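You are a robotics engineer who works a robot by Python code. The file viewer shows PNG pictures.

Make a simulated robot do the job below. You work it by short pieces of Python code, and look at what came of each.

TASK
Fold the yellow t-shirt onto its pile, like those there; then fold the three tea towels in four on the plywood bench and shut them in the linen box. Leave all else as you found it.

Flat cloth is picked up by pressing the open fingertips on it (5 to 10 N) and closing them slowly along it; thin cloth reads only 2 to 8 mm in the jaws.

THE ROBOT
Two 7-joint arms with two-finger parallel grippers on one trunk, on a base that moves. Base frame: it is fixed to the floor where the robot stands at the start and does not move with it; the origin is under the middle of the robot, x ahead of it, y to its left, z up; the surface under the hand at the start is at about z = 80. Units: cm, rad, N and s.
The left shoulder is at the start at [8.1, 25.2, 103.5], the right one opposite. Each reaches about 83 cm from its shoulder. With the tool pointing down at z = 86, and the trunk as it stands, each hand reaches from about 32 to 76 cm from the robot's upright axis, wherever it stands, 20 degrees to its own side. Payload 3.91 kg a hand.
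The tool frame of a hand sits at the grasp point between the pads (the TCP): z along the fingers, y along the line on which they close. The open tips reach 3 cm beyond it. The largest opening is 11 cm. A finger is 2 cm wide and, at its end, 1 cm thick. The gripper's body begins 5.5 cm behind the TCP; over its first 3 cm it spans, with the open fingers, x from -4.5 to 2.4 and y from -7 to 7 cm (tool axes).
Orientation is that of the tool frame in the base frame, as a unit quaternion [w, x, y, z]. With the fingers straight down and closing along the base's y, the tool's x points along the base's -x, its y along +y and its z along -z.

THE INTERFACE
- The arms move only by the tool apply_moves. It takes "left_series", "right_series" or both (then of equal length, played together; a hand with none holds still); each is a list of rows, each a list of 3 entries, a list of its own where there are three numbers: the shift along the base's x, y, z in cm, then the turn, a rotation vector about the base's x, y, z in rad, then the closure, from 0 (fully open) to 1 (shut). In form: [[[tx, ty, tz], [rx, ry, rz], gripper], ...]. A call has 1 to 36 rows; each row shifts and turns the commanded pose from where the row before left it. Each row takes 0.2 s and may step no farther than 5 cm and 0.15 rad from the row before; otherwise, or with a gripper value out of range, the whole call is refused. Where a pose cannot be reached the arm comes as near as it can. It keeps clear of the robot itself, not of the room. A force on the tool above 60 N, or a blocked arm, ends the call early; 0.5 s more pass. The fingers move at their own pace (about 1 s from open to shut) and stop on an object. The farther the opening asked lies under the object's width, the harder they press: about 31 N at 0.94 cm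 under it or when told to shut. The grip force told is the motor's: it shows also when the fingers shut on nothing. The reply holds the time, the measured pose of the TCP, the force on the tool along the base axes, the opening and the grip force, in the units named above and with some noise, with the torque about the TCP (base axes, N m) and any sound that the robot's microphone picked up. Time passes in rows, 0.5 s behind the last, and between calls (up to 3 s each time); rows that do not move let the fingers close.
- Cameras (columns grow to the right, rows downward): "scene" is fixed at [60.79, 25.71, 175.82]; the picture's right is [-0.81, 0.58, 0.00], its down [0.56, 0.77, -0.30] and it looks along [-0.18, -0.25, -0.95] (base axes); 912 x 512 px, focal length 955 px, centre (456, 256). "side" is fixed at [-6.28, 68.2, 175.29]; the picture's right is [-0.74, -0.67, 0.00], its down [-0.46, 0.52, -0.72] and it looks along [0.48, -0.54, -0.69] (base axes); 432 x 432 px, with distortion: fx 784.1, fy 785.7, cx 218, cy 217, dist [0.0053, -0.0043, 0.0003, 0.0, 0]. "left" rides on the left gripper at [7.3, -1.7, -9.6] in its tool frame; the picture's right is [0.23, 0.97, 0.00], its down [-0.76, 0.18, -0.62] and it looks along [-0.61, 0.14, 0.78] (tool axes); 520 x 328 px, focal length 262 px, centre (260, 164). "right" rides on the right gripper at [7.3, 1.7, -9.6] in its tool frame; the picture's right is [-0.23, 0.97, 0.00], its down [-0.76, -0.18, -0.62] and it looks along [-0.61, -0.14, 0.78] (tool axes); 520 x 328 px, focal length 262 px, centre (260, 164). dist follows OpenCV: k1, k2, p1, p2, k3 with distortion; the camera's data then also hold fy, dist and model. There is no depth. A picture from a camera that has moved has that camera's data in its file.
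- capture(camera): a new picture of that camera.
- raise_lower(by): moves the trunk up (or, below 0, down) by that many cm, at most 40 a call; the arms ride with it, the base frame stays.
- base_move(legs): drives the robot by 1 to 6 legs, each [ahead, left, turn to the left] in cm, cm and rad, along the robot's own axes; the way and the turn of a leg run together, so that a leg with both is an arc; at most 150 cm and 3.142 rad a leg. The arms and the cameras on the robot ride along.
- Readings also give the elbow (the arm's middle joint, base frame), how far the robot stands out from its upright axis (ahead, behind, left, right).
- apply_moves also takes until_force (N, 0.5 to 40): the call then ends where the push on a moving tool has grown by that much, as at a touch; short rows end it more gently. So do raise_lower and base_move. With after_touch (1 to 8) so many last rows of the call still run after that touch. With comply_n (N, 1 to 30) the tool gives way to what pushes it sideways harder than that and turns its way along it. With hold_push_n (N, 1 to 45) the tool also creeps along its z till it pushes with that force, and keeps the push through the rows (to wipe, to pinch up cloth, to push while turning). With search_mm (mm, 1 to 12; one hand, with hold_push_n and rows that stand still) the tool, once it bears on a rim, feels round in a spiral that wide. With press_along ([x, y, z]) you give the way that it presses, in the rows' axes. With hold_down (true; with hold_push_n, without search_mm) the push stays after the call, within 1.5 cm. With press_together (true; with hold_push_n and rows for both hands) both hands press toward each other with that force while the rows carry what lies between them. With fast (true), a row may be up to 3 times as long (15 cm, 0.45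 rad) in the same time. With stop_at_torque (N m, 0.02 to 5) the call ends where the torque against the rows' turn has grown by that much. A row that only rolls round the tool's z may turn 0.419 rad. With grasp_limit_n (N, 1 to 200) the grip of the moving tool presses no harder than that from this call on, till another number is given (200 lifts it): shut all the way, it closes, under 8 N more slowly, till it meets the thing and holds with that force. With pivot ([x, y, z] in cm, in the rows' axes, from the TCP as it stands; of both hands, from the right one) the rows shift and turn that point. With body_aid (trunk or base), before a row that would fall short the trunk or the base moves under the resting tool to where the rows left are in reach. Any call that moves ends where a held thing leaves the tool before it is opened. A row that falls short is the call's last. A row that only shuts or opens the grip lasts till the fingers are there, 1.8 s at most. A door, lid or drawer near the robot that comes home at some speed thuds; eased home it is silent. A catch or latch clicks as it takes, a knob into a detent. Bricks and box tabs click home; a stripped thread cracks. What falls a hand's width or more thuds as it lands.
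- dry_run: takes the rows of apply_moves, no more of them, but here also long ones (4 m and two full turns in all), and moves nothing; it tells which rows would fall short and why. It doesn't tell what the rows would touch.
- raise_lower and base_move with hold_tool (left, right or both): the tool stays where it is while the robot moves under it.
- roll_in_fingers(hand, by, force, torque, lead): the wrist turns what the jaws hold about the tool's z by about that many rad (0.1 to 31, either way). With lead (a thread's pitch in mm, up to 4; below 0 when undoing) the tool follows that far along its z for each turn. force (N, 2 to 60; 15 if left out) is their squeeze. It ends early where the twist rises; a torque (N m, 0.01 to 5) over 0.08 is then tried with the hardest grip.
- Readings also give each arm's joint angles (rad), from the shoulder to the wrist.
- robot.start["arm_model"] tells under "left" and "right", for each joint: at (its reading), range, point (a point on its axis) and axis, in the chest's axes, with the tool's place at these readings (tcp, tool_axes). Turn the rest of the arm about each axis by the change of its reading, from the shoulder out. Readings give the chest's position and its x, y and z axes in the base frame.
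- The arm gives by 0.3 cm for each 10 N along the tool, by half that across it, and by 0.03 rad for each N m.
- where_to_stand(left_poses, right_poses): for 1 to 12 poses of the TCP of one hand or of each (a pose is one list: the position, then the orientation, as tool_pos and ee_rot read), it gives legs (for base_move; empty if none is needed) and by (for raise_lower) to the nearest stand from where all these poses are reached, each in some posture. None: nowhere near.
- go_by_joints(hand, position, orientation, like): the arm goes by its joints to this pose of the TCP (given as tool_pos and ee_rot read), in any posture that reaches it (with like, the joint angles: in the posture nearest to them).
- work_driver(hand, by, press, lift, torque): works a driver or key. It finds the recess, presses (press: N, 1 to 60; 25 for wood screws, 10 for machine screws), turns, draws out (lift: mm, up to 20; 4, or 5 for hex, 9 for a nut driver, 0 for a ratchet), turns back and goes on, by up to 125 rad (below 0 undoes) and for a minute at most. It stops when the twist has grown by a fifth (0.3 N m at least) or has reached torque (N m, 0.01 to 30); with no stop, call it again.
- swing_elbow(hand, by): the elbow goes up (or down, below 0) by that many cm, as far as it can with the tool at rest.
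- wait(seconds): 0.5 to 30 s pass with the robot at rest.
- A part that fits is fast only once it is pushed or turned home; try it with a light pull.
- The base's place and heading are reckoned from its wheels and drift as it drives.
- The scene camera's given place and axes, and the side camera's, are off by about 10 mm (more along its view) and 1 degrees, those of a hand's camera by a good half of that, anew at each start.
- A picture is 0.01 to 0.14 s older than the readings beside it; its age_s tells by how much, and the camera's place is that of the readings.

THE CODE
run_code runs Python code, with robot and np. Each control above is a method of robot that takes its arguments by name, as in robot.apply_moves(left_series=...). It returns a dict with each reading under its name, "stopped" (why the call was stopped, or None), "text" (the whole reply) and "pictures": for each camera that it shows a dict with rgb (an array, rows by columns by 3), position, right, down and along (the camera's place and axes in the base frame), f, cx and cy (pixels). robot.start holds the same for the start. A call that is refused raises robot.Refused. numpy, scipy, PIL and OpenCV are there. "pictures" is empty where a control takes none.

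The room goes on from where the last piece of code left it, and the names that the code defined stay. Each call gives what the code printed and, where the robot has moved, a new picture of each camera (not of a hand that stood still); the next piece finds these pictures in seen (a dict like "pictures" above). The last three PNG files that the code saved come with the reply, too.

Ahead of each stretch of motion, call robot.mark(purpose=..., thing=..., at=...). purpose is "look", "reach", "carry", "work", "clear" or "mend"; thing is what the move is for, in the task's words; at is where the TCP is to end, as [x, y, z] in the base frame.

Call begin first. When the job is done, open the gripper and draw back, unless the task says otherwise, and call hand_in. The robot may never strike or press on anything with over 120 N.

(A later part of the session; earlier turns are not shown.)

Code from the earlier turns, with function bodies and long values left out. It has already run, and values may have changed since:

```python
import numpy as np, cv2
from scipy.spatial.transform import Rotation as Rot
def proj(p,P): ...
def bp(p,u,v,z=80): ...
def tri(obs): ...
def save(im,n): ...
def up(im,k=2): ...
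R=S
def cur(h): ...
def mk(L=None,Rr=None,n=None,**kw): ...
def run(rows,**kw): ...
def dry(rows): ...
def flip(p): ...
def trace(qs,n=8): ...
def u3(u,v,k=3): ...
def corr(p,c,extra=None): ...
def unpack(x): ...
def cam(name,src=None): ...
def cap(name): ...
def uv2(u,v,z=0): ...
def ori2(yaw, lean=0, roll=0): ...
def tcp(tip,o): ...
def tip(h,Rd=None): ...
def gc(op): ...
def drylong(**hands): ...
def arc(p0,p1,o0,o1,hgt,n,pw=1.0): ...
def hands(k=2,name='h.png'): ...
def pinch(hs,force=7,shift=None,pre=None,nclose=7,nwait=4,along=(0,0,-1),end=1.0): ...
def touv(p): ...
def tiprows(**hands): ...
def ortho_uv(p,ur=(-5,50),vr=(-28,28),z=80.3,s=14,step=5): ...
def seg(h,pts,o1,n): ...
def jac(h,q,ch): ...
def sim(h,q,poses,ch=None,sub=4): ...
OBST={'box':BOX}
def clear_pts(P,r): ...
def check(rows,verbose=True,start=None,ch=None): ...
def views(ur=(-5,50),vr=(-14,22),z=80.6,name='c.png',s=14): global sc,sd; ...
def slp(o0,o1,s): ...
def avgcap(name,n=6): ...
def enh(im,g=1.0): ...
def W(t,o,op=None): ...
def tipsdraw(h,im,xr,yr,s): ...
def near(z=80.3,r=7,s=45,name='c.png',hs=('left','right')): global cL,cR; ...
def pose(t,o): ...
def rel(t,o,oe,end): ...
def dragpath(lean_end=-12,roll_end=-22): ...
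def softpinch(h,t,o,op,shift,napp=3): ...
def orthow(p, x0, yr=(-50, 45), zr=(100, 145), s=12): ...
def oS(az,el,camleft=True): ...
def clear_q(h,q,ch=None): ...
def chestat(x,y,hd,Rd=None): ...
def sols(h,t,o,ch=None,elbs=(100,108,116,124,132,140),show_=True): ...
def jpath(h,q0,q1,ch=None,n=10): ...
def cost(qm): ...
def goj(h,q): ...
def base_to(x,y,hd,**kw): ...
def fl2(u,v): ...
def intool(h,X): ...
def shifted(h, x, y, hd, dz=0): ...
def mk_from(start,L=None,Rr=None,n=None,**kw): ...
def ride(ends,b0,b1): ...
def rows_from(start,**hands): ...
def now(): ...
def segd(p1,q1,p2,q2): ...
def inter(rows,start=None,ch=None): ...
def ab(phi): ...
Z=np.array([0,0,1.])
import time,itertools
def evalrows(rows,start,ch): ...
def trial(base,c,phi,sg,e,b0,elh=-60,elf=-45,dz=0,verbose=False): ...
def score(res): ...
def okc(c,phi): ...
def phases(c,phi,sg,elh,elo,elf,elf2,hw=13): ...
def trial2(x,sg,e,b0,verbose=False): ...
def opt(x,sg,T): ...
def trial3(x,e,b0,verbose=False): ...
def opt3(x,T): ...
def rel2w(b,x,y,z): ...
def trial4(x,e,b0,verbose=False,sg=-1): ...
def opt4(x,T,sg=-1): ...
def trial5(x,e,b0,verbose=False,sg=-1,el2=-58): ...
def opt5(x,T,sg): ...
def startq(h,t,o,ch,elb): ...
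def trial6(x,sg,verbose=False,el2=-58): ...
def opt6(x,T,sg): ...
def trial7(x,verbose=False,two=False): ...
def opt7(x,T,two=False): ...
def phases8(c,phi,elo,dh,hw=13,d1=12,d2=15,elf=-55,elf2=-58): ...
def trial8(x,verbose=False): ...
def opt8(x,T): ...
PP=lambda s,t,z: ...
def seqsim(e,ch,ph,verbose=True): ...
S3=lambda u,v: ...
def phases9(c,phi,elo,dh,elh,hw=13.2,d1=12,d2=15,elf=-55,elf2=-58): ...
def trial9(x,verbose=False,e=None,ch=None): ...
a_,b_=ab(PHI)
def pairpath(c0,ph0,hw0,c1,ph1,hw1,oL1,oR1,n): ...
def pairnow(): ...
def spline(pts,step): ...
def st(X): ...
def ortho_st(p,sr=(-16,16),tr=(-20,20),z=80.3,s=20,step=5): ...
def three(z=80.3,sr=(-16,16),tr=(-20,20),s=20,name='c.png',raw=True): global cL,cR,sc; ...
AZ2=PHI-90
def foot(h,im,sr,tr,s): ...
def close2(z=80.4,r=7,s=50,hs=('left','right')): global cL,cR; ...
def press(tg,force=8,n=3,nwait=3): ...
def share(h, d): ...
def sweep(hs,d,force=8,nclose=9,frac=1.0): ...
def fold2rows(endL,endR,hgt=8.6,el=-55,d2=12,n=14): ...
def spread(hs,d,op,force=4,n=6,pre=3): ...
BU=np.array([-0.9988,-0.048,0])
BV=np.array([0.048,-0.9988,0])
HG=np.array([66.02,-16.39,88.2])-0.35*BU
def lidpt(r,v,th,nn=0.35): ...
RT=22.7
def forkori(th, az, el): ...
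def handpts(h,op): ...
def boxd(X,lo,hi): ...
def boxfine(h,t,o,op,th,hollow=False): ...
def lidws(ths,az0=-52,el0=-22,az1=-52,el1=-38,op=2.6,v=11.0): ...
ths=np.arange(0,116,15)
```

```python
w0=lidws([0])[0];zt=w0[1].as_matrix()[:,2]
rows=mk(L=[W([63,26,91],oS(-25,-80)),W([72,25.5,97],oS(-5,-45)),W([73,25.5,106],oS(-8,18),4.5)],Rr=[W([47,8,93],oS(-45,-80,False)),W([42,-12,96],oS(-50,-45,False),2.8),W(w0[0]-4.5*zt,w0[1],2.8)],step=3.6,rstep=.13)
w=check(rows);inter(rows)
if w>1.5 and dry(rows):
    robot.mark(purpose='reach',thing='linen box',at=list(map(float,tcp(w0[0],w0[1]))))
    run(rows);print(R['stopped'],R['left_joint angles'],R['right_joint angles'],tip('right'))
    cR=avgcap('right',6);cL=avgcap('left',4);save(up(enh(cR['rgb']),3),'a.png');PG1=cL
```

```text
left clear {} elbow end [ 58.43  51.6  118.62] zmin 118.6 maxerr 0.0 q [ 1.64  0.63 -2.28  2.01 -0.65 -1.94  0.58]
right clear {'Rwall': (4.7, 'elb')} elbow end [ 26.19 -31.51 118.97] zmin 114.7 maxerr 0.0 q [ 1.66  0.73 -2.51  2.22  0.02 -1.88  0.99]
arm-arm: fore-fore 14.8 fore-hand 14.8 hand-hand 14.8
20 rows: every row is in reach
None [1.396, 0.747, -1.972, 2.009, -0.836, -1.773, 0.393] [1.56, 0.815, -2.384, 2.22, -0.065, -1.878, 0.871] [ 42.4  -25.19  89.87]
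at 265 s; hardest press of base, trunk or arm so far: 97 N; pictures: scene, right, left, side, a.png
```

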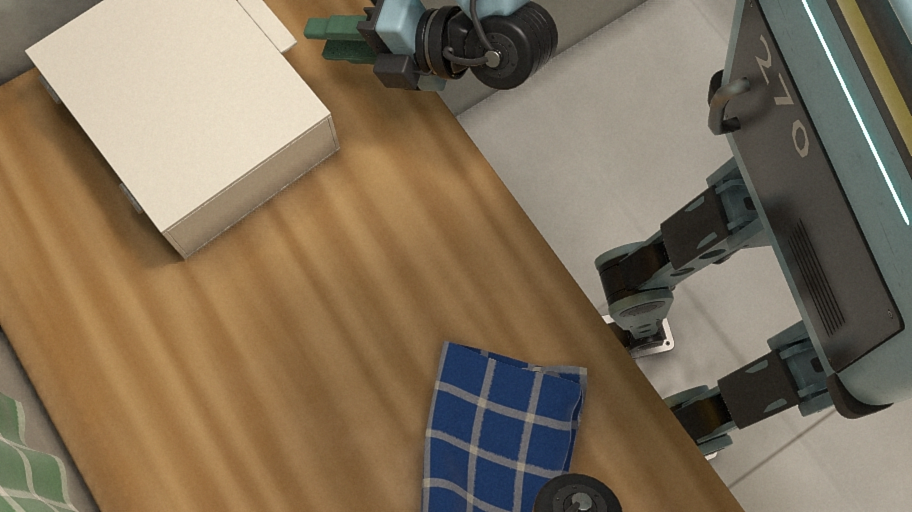

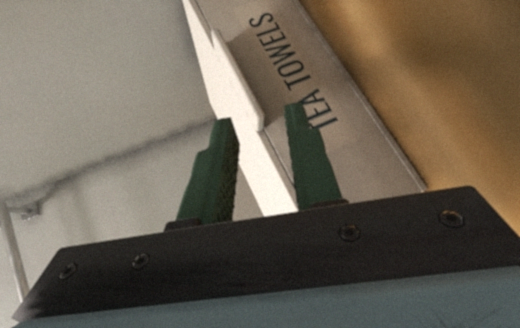

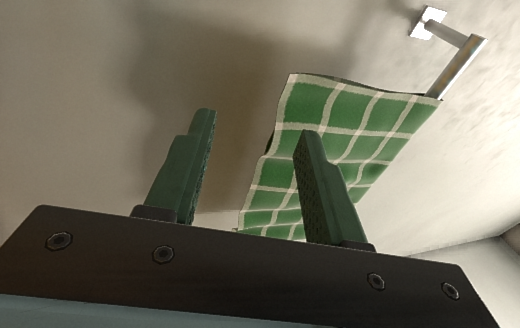

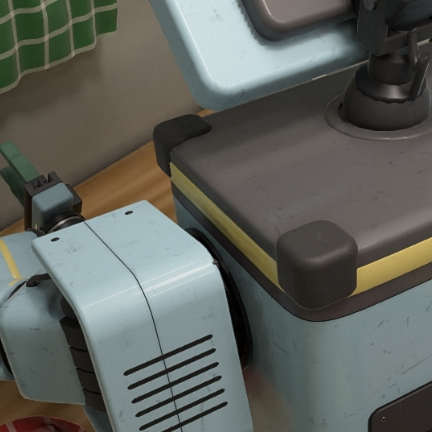

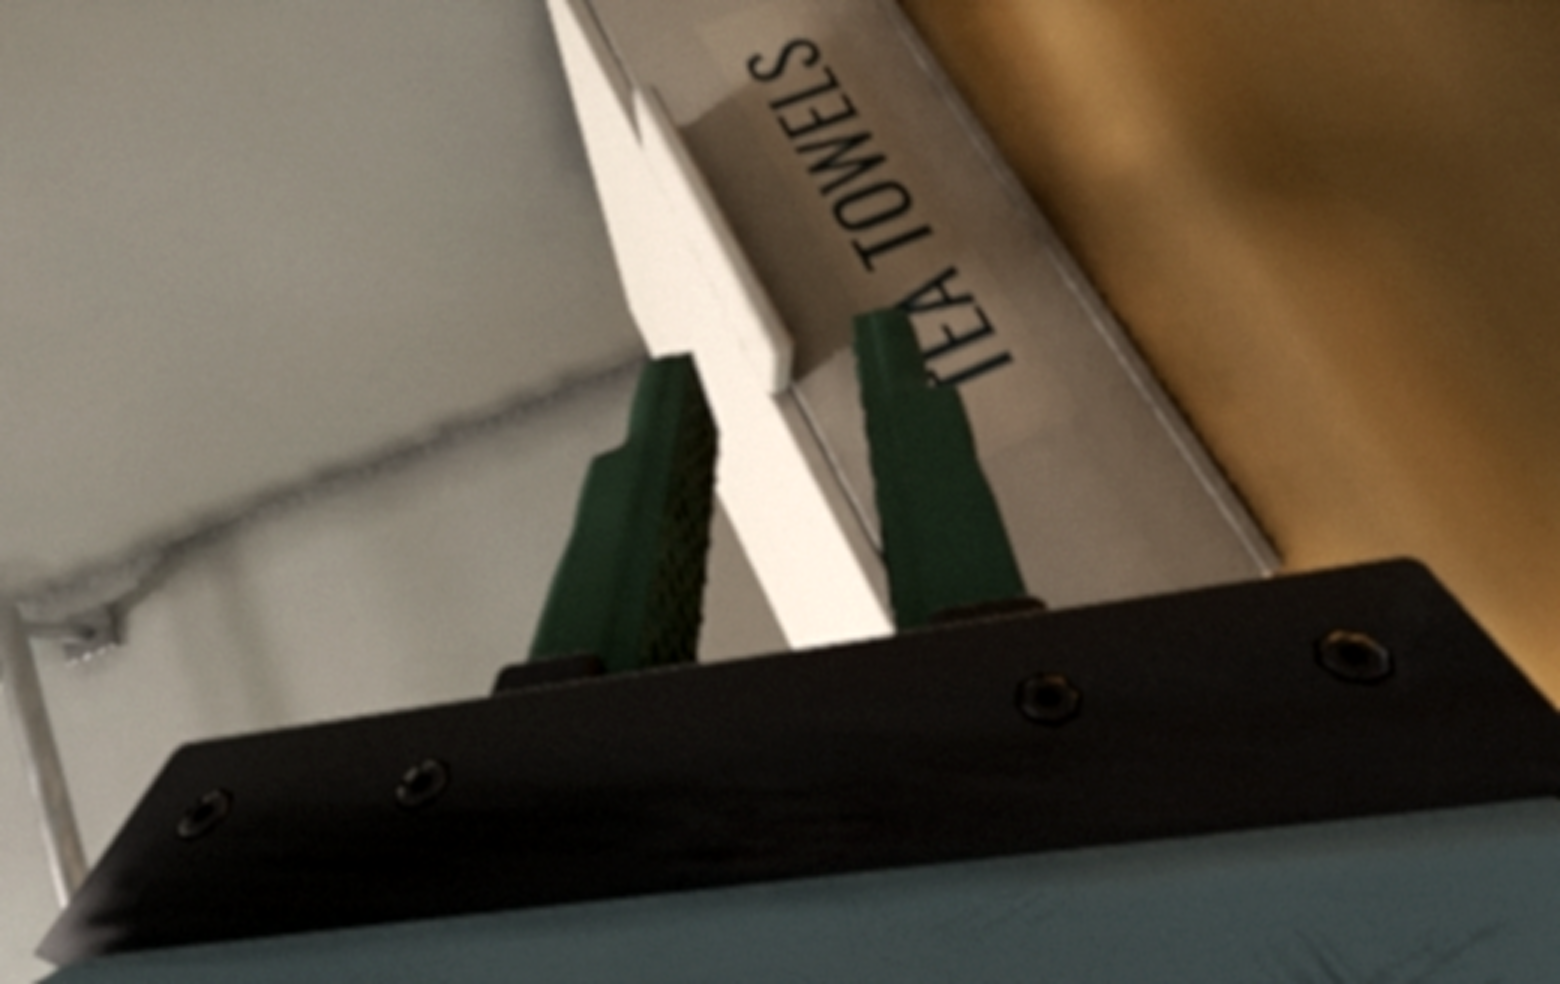

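```python
sc=avgcap('scene',6);o=cur('right')[1]
im=up(enh(sc['rgb'][0:90,250:400]),8).copy()
for sx in(-1,1):
    for sy in(-1,1):
        uv,d=proj(sc,np.array([tip('right')+o.apply([sx,sy*(1.4+(0.9 if sy<0 else 0)),0])]));cv2.circle(im,(int((uv[0,0]-250+.5)*8),int((uv[0,1]+.5)*8)),5,(255,0,0),-1)
save(im,'a.png')
print(tri([(cR,*u3(771,345)),(sc,297,42)]),tri([(cR,*u3(772,396)),(sc,281,53)]))
im=up(enh(cR['rgb']),3).copy()
for P in(lidpt(RT,9,0,.7),lidpt(RT,9,0,0),lidpt(20.65,9,0,.7),lidpt(RT,16.7,0,.7),lidpt(RT,16.7,0,0),lidpt(20.65,16.7,0,.7),lidpt(20.65,3,0,-8.2),lidpt(20.65,18,0,-8.2),lidpt(.35,25.65,0,.7)):
    uv,d=proj(cR,np.array([P]));cv2.circle(im,(int(uv[0,0]*3+1),int(uv[0,1]*3+1)),4,(255,0,0),-1)
save(im[:700,400:1400],'b.png')
```

```text
(array([ 44.04, -26.31,  89.32]), [0.26, 0.26]) (array([ 46.11, -26.1 ,  89.37]), [0.2, 0.2])
at 265 s; hardest press of base, trunk or arm so far: 97 N; pictures: a.png, b.png
```

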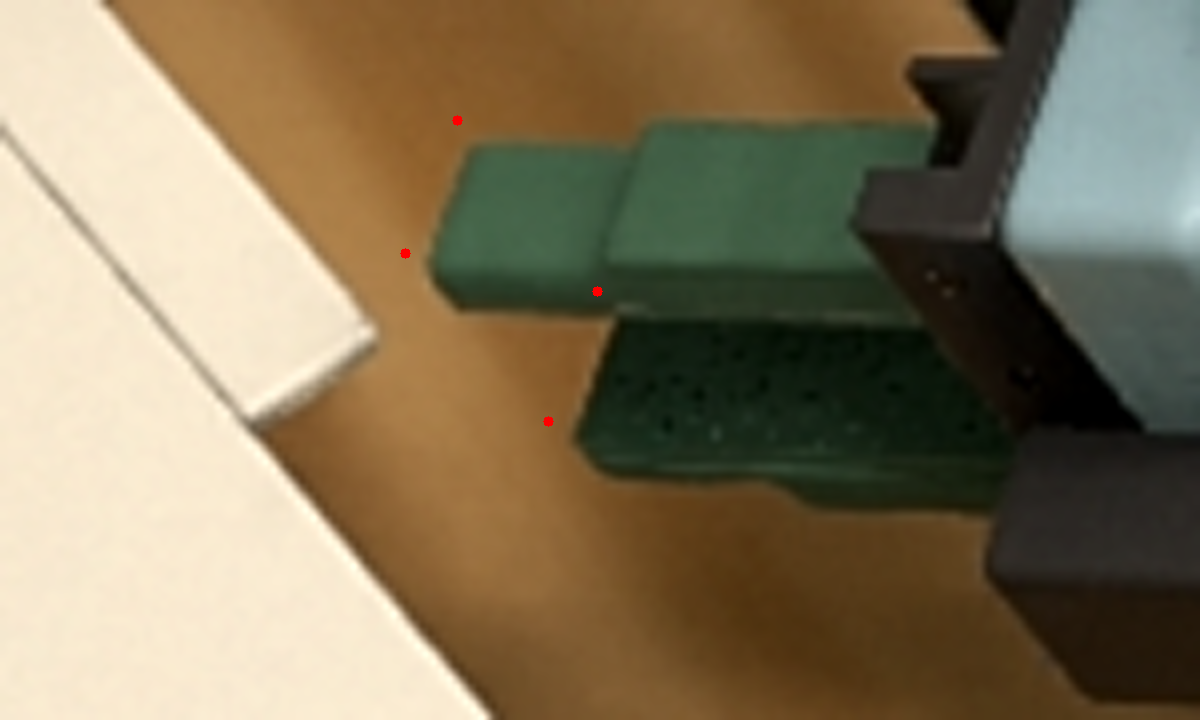

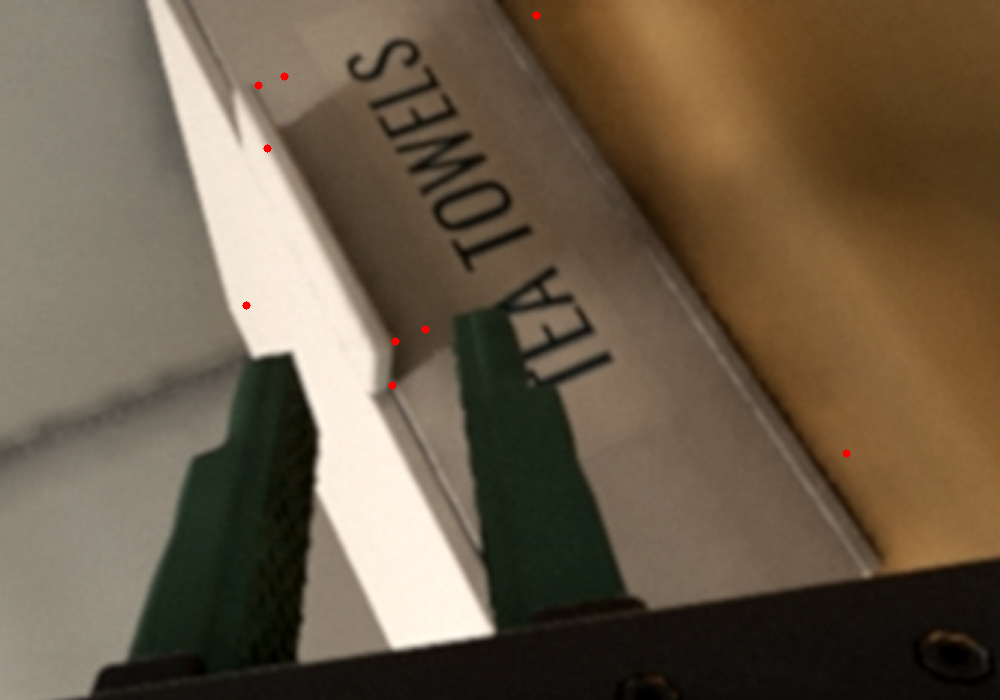

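```python
HG=np.array([66.1,-16.7,88.8])-0.35*BU
w0=lidws([0])[0];t0=tip('right');o0=cur('right')[1]
ws=[(t0+(w0[0]-t0)*s+Z*0.5*np.sin(np.pi*min(1,s*1.0))*0.6,slp(o0,w0[1],s),gc(2.7)) for s in(0.3,0.65,0.9,1)]
rows=tiprows(right=ws)
if check(rows)>1.5 and dry(rows):
    run(rows);print(R['stopped'],R['right_force'])
    robot.mark(purpose='work',thing='linen box',at=list(map(float,lidpt(RT,11,100)+[-1,2,2])))
    rows=tiprows(right=lidws([3,6,9]));run(rows,until_force=7);print(R['text'])
```

```text
right clear {'Rwall': (3.1, 'elb'), 'bench': (5.5, 'body'), 'box': (3.2, 'body')} elbow end [ 22.94 -33.02 118.15] zmin 117.7 maxerr 0.0 q [ 1.6   0.84 -2.39  2.1  -0.06 -1.72  0.86]
4 rows: every row is in reach
None [-0.8, -0.3, 0.0]
time_s: 268.2
left_tool_pos: [70.17, 25.92, 105.06]
left_ee_rot: [0.611, 0.445, 0.383, 0.531]
left_force: [0.1, 0.3, -0.1]
left_wrist_torque: [0.0, 0.0, -0.02]
left_opening: 4.65
left_grasp_force: 0.2
left_joint angles: [1.398, 0.747, -1.974, 2.009, -0.834, -1.773, 0.393]
left_elbow: [55.93, 55.5, 113.69]
right_tool_pos: [43.9, -26.51, 93.44]
right_ee_rot: [0.142, -0.327, 0.77, -0.529]
right_force: [-1.2, 0.6, -1.3]
right_wrist_torque: [-0.04, -0.06, 0.07]
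right_opening: 2.51
right_grasp_force: 0.3
right_joint angles: [1.511, 0.984, -2.135, 2.19, -0.077, -1.696, 0.49]
right_elbow: [18.69, -34.5, 117.49]
right joints allow a turn about the tool's z of: [4.189, -3.665]
trunk travel left (down, up): [-49.6, 1.8]
robot x, y, heading: [16.15, 21.29, -0.345]
stands out: [54.0, 28.0, 53.0, 59.0]
chest position: [15.99, 21.22, 124.77]
chest axes: [[0.9222, -0.3309, -0.2], [0.3377, 0.9413, 0.0], [0.1883, -0.0675, 0.9798]]
hardest press of base, trunk or arm so far: 97 N
stops so far: 1
at 268 s; hardest press of base, trunk or arm so far: 97 N; pictures: scene, right, side
```

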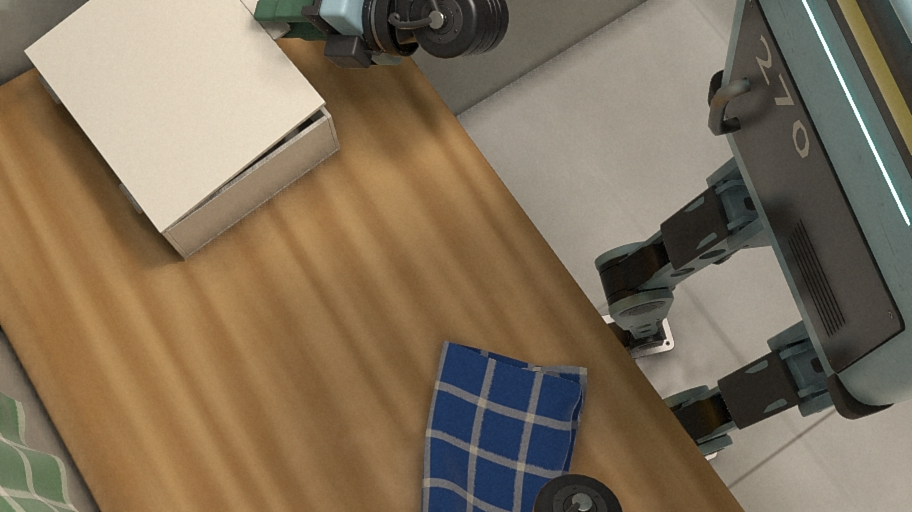

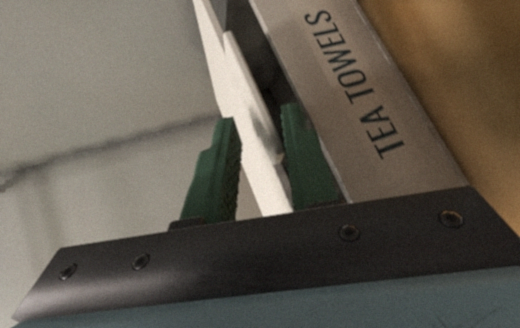

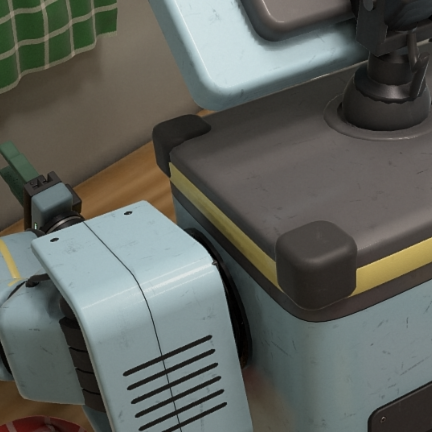

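```python
ths=np.array([12,17,23,30,37,44,51,58,65,72,79,85,90,94,96])
ws=lidws(ths,az0=-59,az1=-54)
ws[0]=(ws[0][0],slp(cur('right')[1],ws[0][1],.6),ws[0][2])
print(np.min([boxfine('right',w[0],w[1],2.6,th) for th,w in zip(ths,ws)],0))
rows=tiprows(right=ws)
if check(rows)>1.2 and dry(rows):
    run(rows);print(R['stopped'],R['right_force'],R['right_joint angles'],R['right_elbow'],R['text'].split('stops so far')[1])
```

```text
[3.4 1.9 2.4 0.5]
right clear {'Rwall': (1.6, 'elb'), 'box': (2.8, 'body')} elbow end [ 32.62 -26.34 130.44] zmin 117.7 maxerr 0.0 q [ 2.01  0.51 -1.98  1.48  0.85 -1.36 -1.12]
15 rows: every row is in reach
None [-0.3, 0.2, -0.3] [1.998, 0.52, -1.951, 1.484, 0.84, -1.37, -1.138] [32.6, -26.5, 130.01] : 1
at 272 s; hardest press of base, trunk or arm so far: 97 N; pictures: scene, right, side
```

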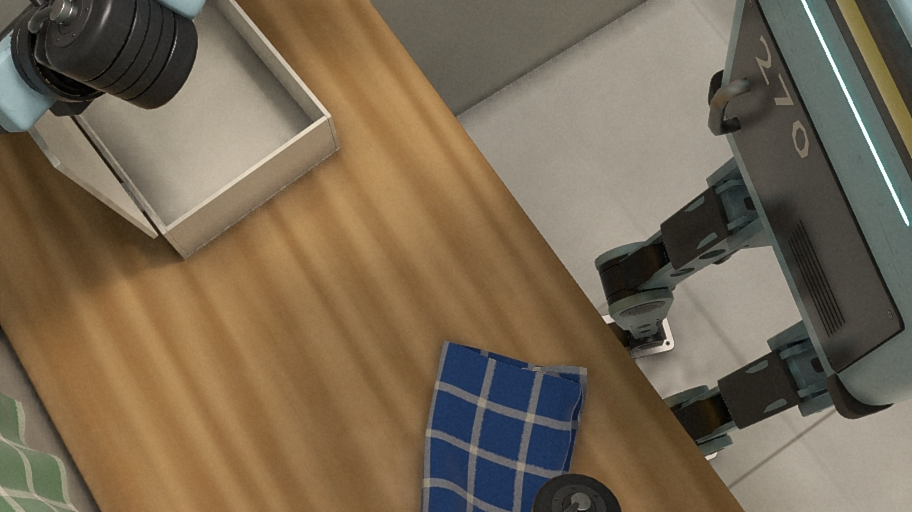

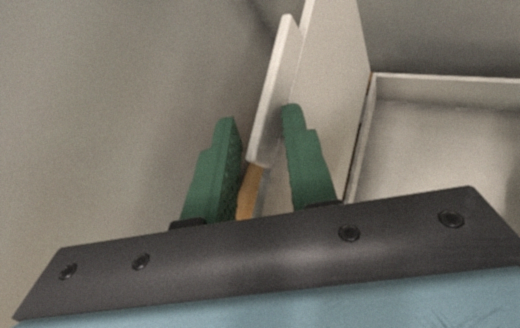

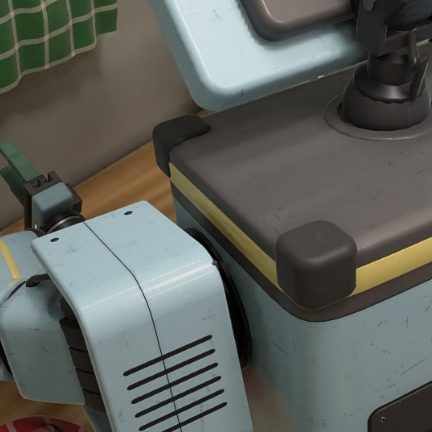

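```python
ths=np.array([99,102,105,108,111])
ws=lidws(ths,az0=-59,az1=-54)
print(np.min([boxfine('right',w[0],w[1],2.6,th) for th,w in zip(ths,ws)],0))
rows=tiprows(right=ws)
if check(rows)>1.2 and dry(rows):
    run(rows,until_force=2.0);print(R['stopped'],R['right_force'],tip('right'),R['text'].split('stops so far')[1])
    d=tip('right')-HG;print(np.degrees(np.arctan2(d[2],d@BU)))
```

```text
[21.3  2.4 20.   0.3]
right clear {} elbow end [ 36.38 -22.33 128.74] zmin 128.7 maxerr 0.0 q [ 1.95  0.35 -1.97  1.17  0.92 -1.24 -1.47]
5 rows: every row is in reach
stopped in row 3 (right hand): the force on the tool changed by as much as was asked; the commanded pose now lies on the row's line, as far along as the tool got [-1.6, 0.1, -1.1] [ 72.25 -27.36 109.67] : 1
stopped in row 3 (right hand): the force on the tool changed by as much as was asked; the commanded pose now lies on the row's line, as far along as the tool got
104.21451185277239
at 273 s; hardest press of base, trunk or arm so far: 97 N; pictures: scene, right, side
```

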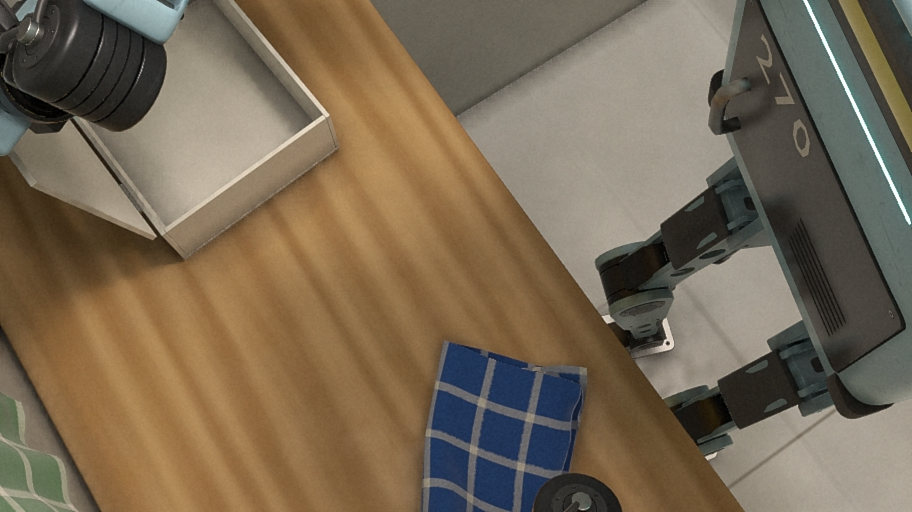

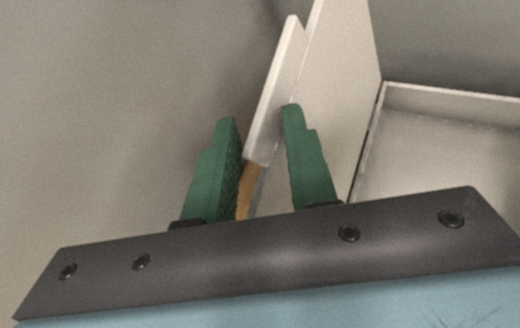

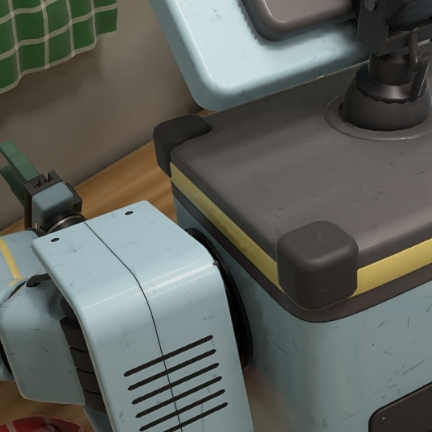

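```python
sc=avgcap('scene',4);OFFS=np.array([0.1,-0.3,0])
for uv in((446,341),(432,400),(425,440),(422,510),(587,368)): print(st(bp(sc,*uv,81)+OFFS))
o=cur('right')[1];t0=tip('right');zt=o.as_matrix()[:,2]
r1=tiprows(right=[(t0+[-0.5,0,0.15],o),(t0+[-0.6,0,0.2]-1.2*zt,o),(t0+[-0.6,0,0.2]-3.5*zt,o)])
check(r1);e={**now(),**check.ends}
OBST['lid']={'lo':np.array([66.3,-43,88]),'hi':np.array([72,-16.5,111.5])}
oP=oS(AZ2-4,-96,False)
r2=mk_from(e,Rr=[W([64,-14,113],oS(-52,-50,False),3),W([58,3,98],oS(-48,-80,False),4.6),W(PP(-1.6,2.0,85),oP,4.6)],step=4,rstep=.13)
w=check(r2,start=e);inter(r2,e)
allr={'right_series':r1['right_series']+r2['right_series']}
if w>1.2 and dry(allr):
    robot.mark(purpose='clear',thing='linen box',at=list(map(float,tcp(t0-3.5*zt,o))));run(r1)
    robot.mark(purpose='reach',thing='blue tea towel',at=list(map(float,PP(-1.6,2,83.5))));run(r2);print(R['stopped'],R['right_joint angles'])
    close2(z=81,hs=('right',))
```

```text
[-11.91   0.51  81.  ]
[-5.78 -0.21 81.  ]
[-1.78 -0.44 81.  ]
[ 4.88  0.06 81.  ]
[-10.65  14.95  81.  ]
right clear {} elbow end [ 33.22 -25.34 131.63] zmin 130.1 maxerr 0.0 q [ 2.04  0.48 -1.96  1.49  0.9  -1.41 -1.22]
right clear {'lid': (4.9, 'body')} elbow end [ 38.99 -11.27 111.42] zmin 111.4 maxerr 0.0 q [ 1.37  0.02 -1.61  1.38  1.29 -1.43  0.27]
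arm-arm: fore-fore 17.1 fore-hand 14.6 hand-hand 13.6
27 rows: every row is in reach
None [1.374, 0.017, -1.609, 1.382, 1.285, -1.429, 0.276]
at 280 s; hardest press of base, trunk or arm so far: 97 N; pictures: scene, right, side, c.png, h.png
```

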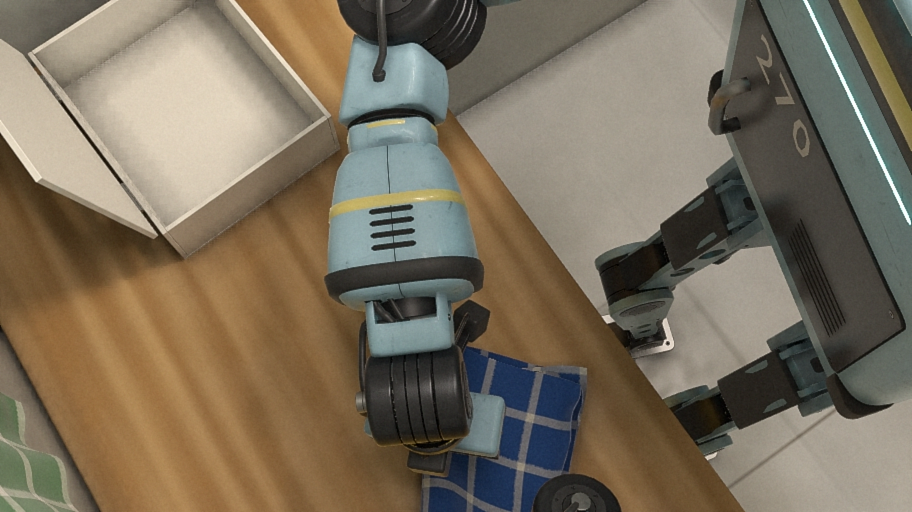

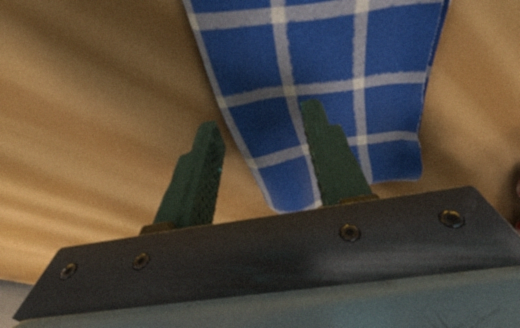

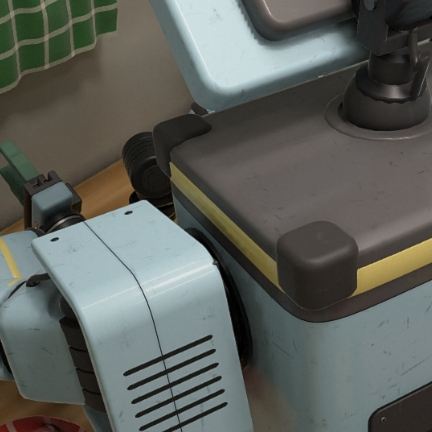

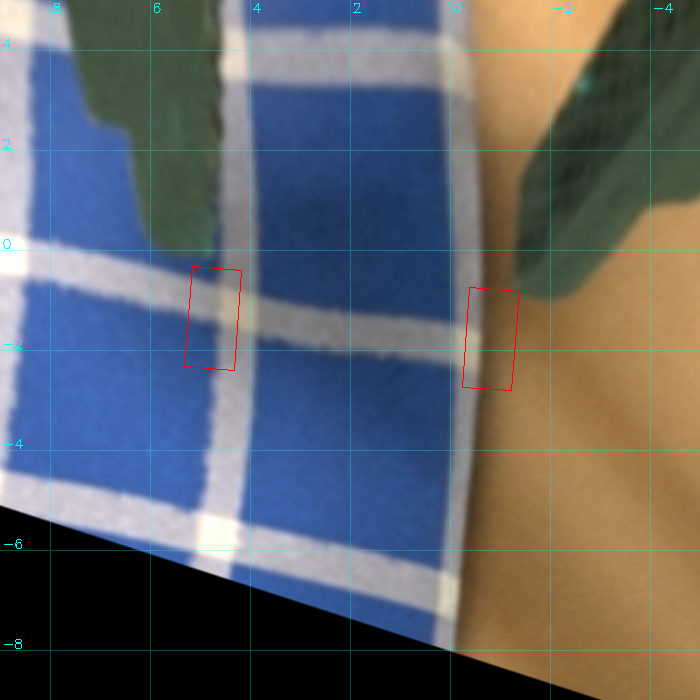

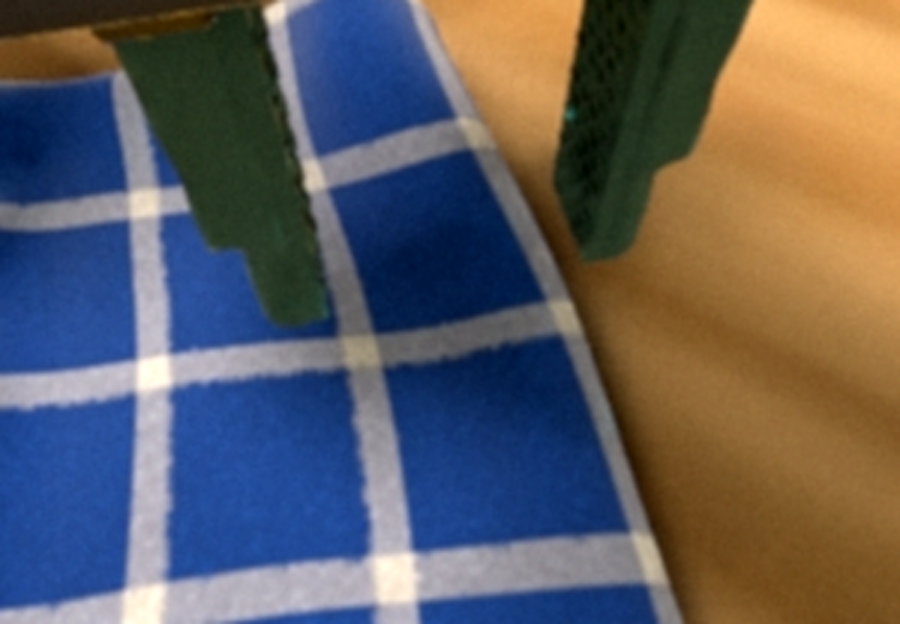

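```python
tq0={h:np.array(R[h+'_wrist_torque']) for h in('left','right')};f0={h:np.array(R[h+'_force']) for h in tq0}
press({'right':(PP(-1.6,1.35,82.6),oS(AZ2-2,-94,False),4.6)},n=2,nwait=6)
print(R['stopped'],st(tip('right')),share('right',b_))
if R['right_force'][2]>4:
    sweep(['right'],b_);print(R['right_opening'],R['stopped'],st(tip('right')))
close2(z=81,hs=('right',))
```

```text
None [-1.64  1.4  80.42] (-2.92, array([-2.1, -1.9, 10.3]))
1.18 None [-1.49  3.22 80.49]
at 285 s; hardest press of base, trunk or arm so far: 97 N; pictures: scene, right, side, c.png, h.png
```

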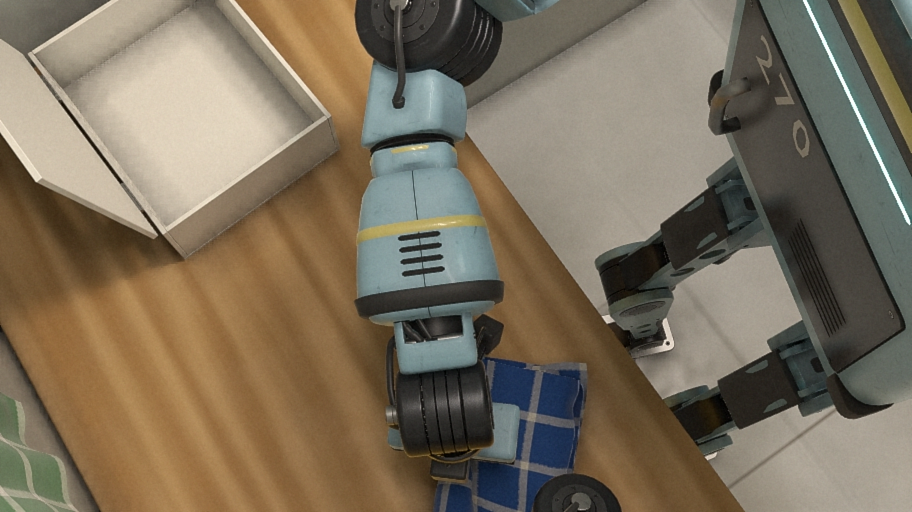

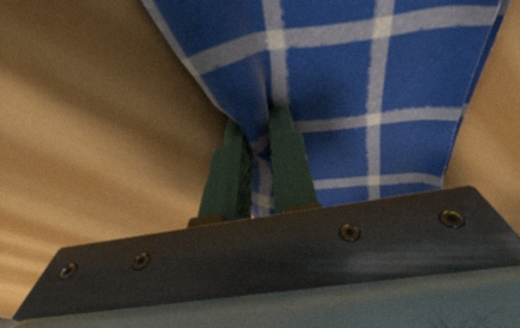

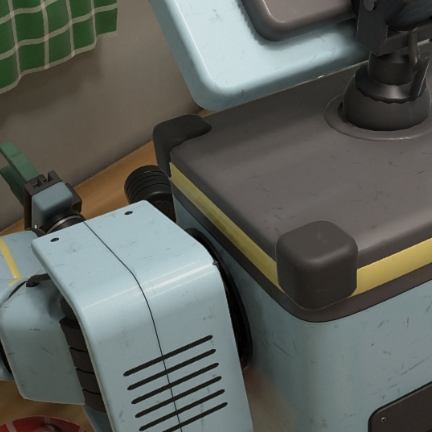

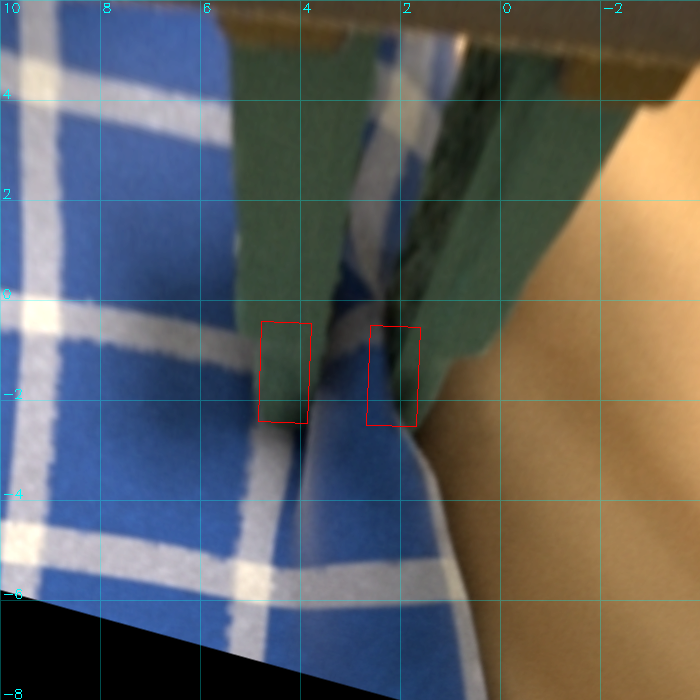

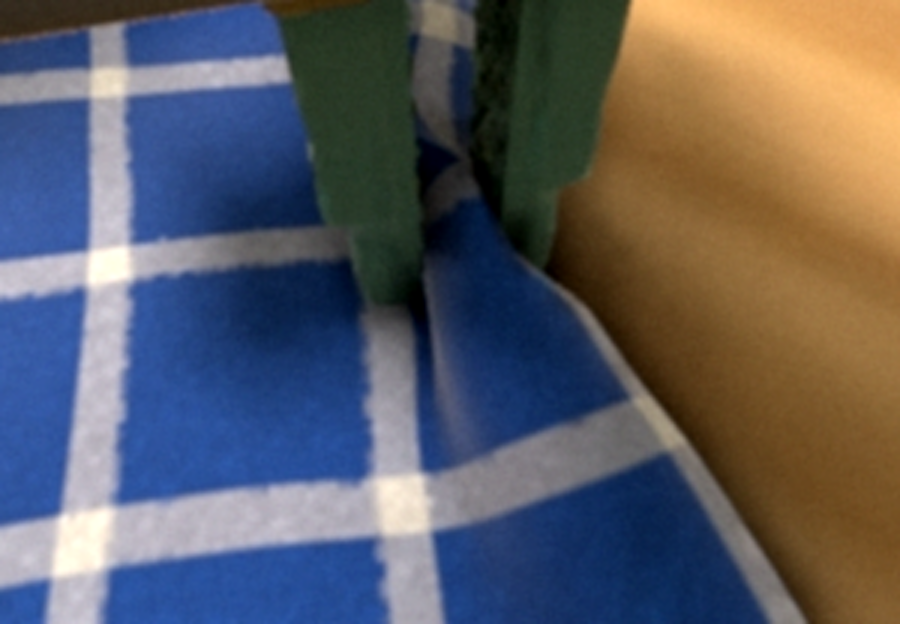

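```python
o=cur('right')[1]
rows=mk(Rr=[W(PP(-1.5,2.5,84),o),W(PP(-1.5,-1,90),oS(AZ2-8,-97,False)),W(PP(-3,-7,96),oS(AZ2-25,-97,False))],step=2.6)
w=check(rows);inter(rows)
if w>1.5 and dry(rows):
    robot.mark(purpose='carry',thing='blue tea towel',at=[53.,-29.5,86.])
    run(rows);print(R['right_opening'],R['stopped'],R['right_joint angles'])
    cR=avgcap('right',4);sd=avgcap('side',3);save(up(enh(flip(cR)),2),'a.png')
```

```text
right clear {} elbow end [ 39.41 -15.45 116.71] zmin 109.9 maxerr 0.0 q [ 1.53  0.13 -1.42  1.36  1.42 -1.58  0.46]
arm-arm: fore-fore 14.7 fore-hand 13.4 hand-hand 12.8
9 rows: every row is in reach
1.12 None [1.518, 0.131, -1.417, 1.358, 1.41, -1.581, 0.457]
at 287 s; hardest press of base, trunk or arm so far: 97 N; pictures: scene, right, side, a.png
```

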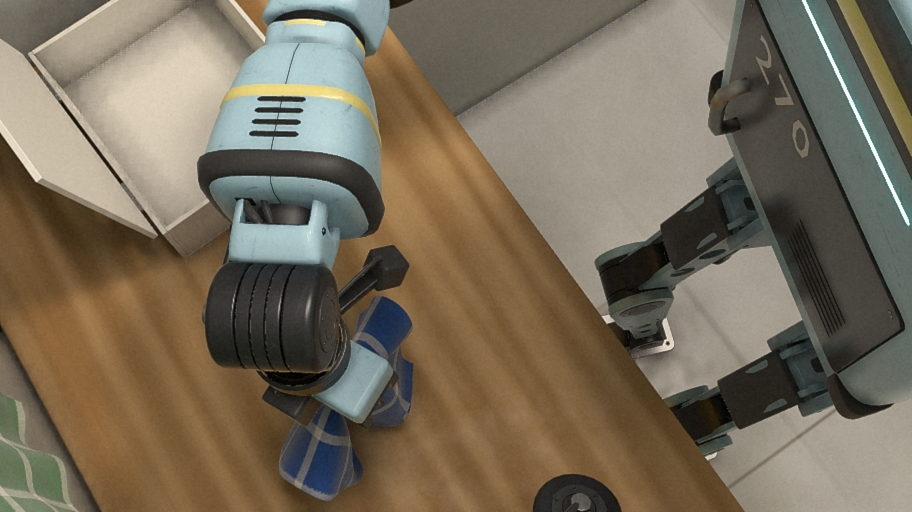

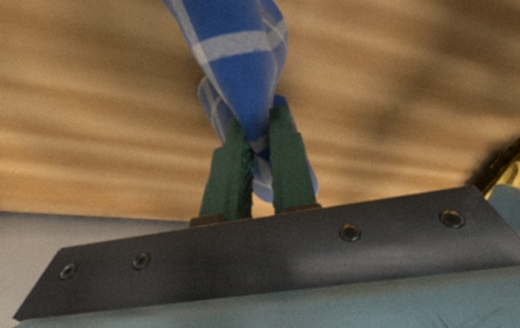

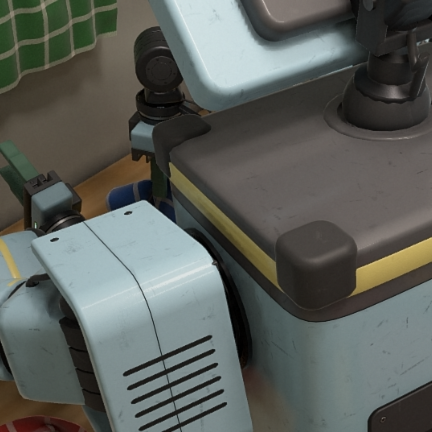

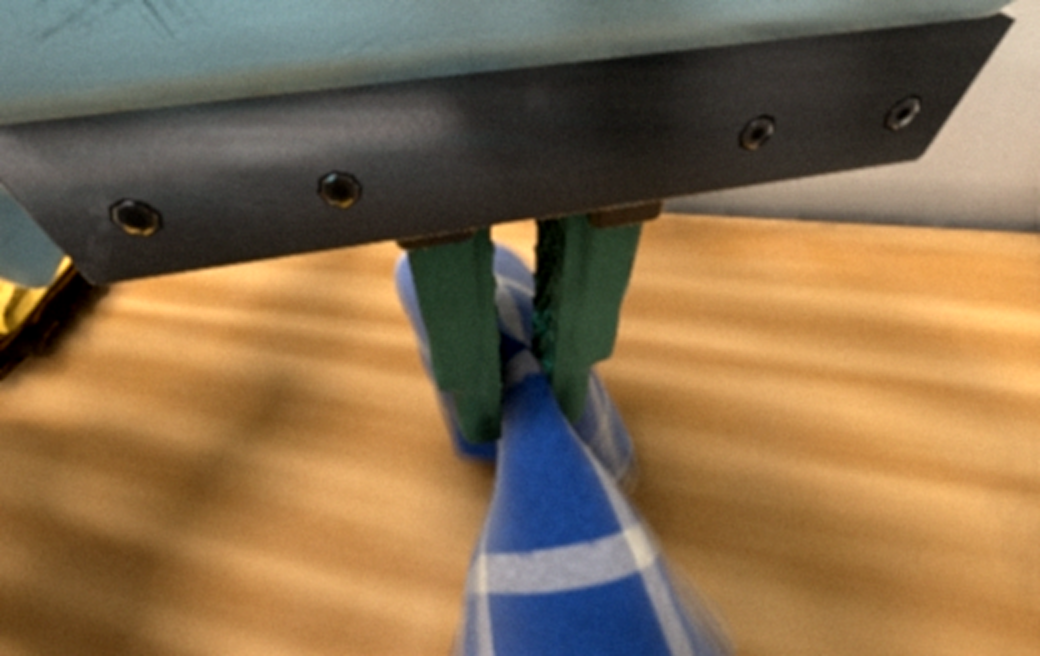

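```python
cR=avgcap('right',4);sc=avgcap('scene',4);sd=avgcap('side',3)
save(np.hstack([up(enh(sc['rgb'][260:512,240:460]),4),cv2.resize(enh(sd['rgb'][130:256,80:190]),(880,1008),interpolation=cv2.INTER_CUBIC)]),'a.png');save(up(enh(flip(cR)),2),'b.png')
def BX(u,v,z): 
    # u: from the inner back wall toward the front; v: from the box's middle toward the right wall
    P=HG+BU*(1.05+u)+BV*(12.8+v);P[2]=z;return P
print(BX(0,0,80),BX(18.9,0,80))
AZB=2.8
for el in(-55,-45):
    r=mk(Rr=[W([57,-8,104],oS(55,-75)),W(BX(5.5,-1,103),oS(AZB,el))],step=3.5,rstep=.13);check(r);e={**now(),**check.ends}
    ws=[(BX(u,0,z),oS(AZB,el)) for u,z in((3.5,98),(3.2,94),(5,91.5),(8,88),(11,85),(13,83.2))]
    print([boxfine('right',w[0],w[1],1.2,103,True) for w in ws]);OB=OBST.pop('box');check(rows_from(e,right=ws),start=e);OBST['box']=OB
```

```text
[ 66.02 -29.52  80.  ] [ 47.14 -30.43  80.  ]
right clear {'Rwall': (1.3, 'elb'), 'lid': (4.8, 'body')} elbow end [ 17.73 -34.67 117.02] zmin 116.6 maxerr 0.0 q [ 1.32  1.01 -1.05  1.7   1.21 -1.13  1.81]
[array([13.1,  8.1,  9.6,  5.4]), array([9.6, 6.9, 6.1, 4.2]), array([6.5, 8.1, 5.2, 5.4]), array([ 2.2, 10.3,  6. ,  7.8]), array([ 0.6, 12.5,  1.7, 11.3]), array([ 0.4, 14.1,  0.1, 13.8])]
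right clear {'Rwall': (1.7, 'elb'), 'lid': (2.4, 'body')} elbow end [ 11.66 -34.09 111.89] zmin 111.9 maxerr 0.0 q [ 0.93  1.09 -1.16  1.66  1.01 -0.66  1.82]
right clear {'Rwall': (0.7, 'elb'), 'lid': (5.3, 'body')} elbow end [ 14.67 -35.13 116.21] zmin 116.2 maxerr 0.0 q [ 1.21  1.09 -1.01  1.79  1.13 -0.91  1.86]
[array([11.2, 10. ,  9.3,  5.7]), array([7.9, 8.8, 5.9, 4.5]), array([ 4.8, 10. ,  5.4,  5.7]), array([ 0.3, 12.1,  4.6,  8. ]), array([-0.1, 14.4,  0.4, 11.4]), array([ 0.4, 15.9, -0. , 13.9])]
right clear {'Rwall': (1.7, 'elb'), 'bench': (4.3, 'body'), 'lid': (4.3, 'body')} elbow end [  9.42 -33.9  111.23] zmin 111.2 maxerr 0.0 q [ 0.79  1.13 -1.09  1.69  0.86 -0.43  1.92]
at 290 s; hardest press of base, trunk or arm so far: 97 N; pictures: a.png, b.png
```

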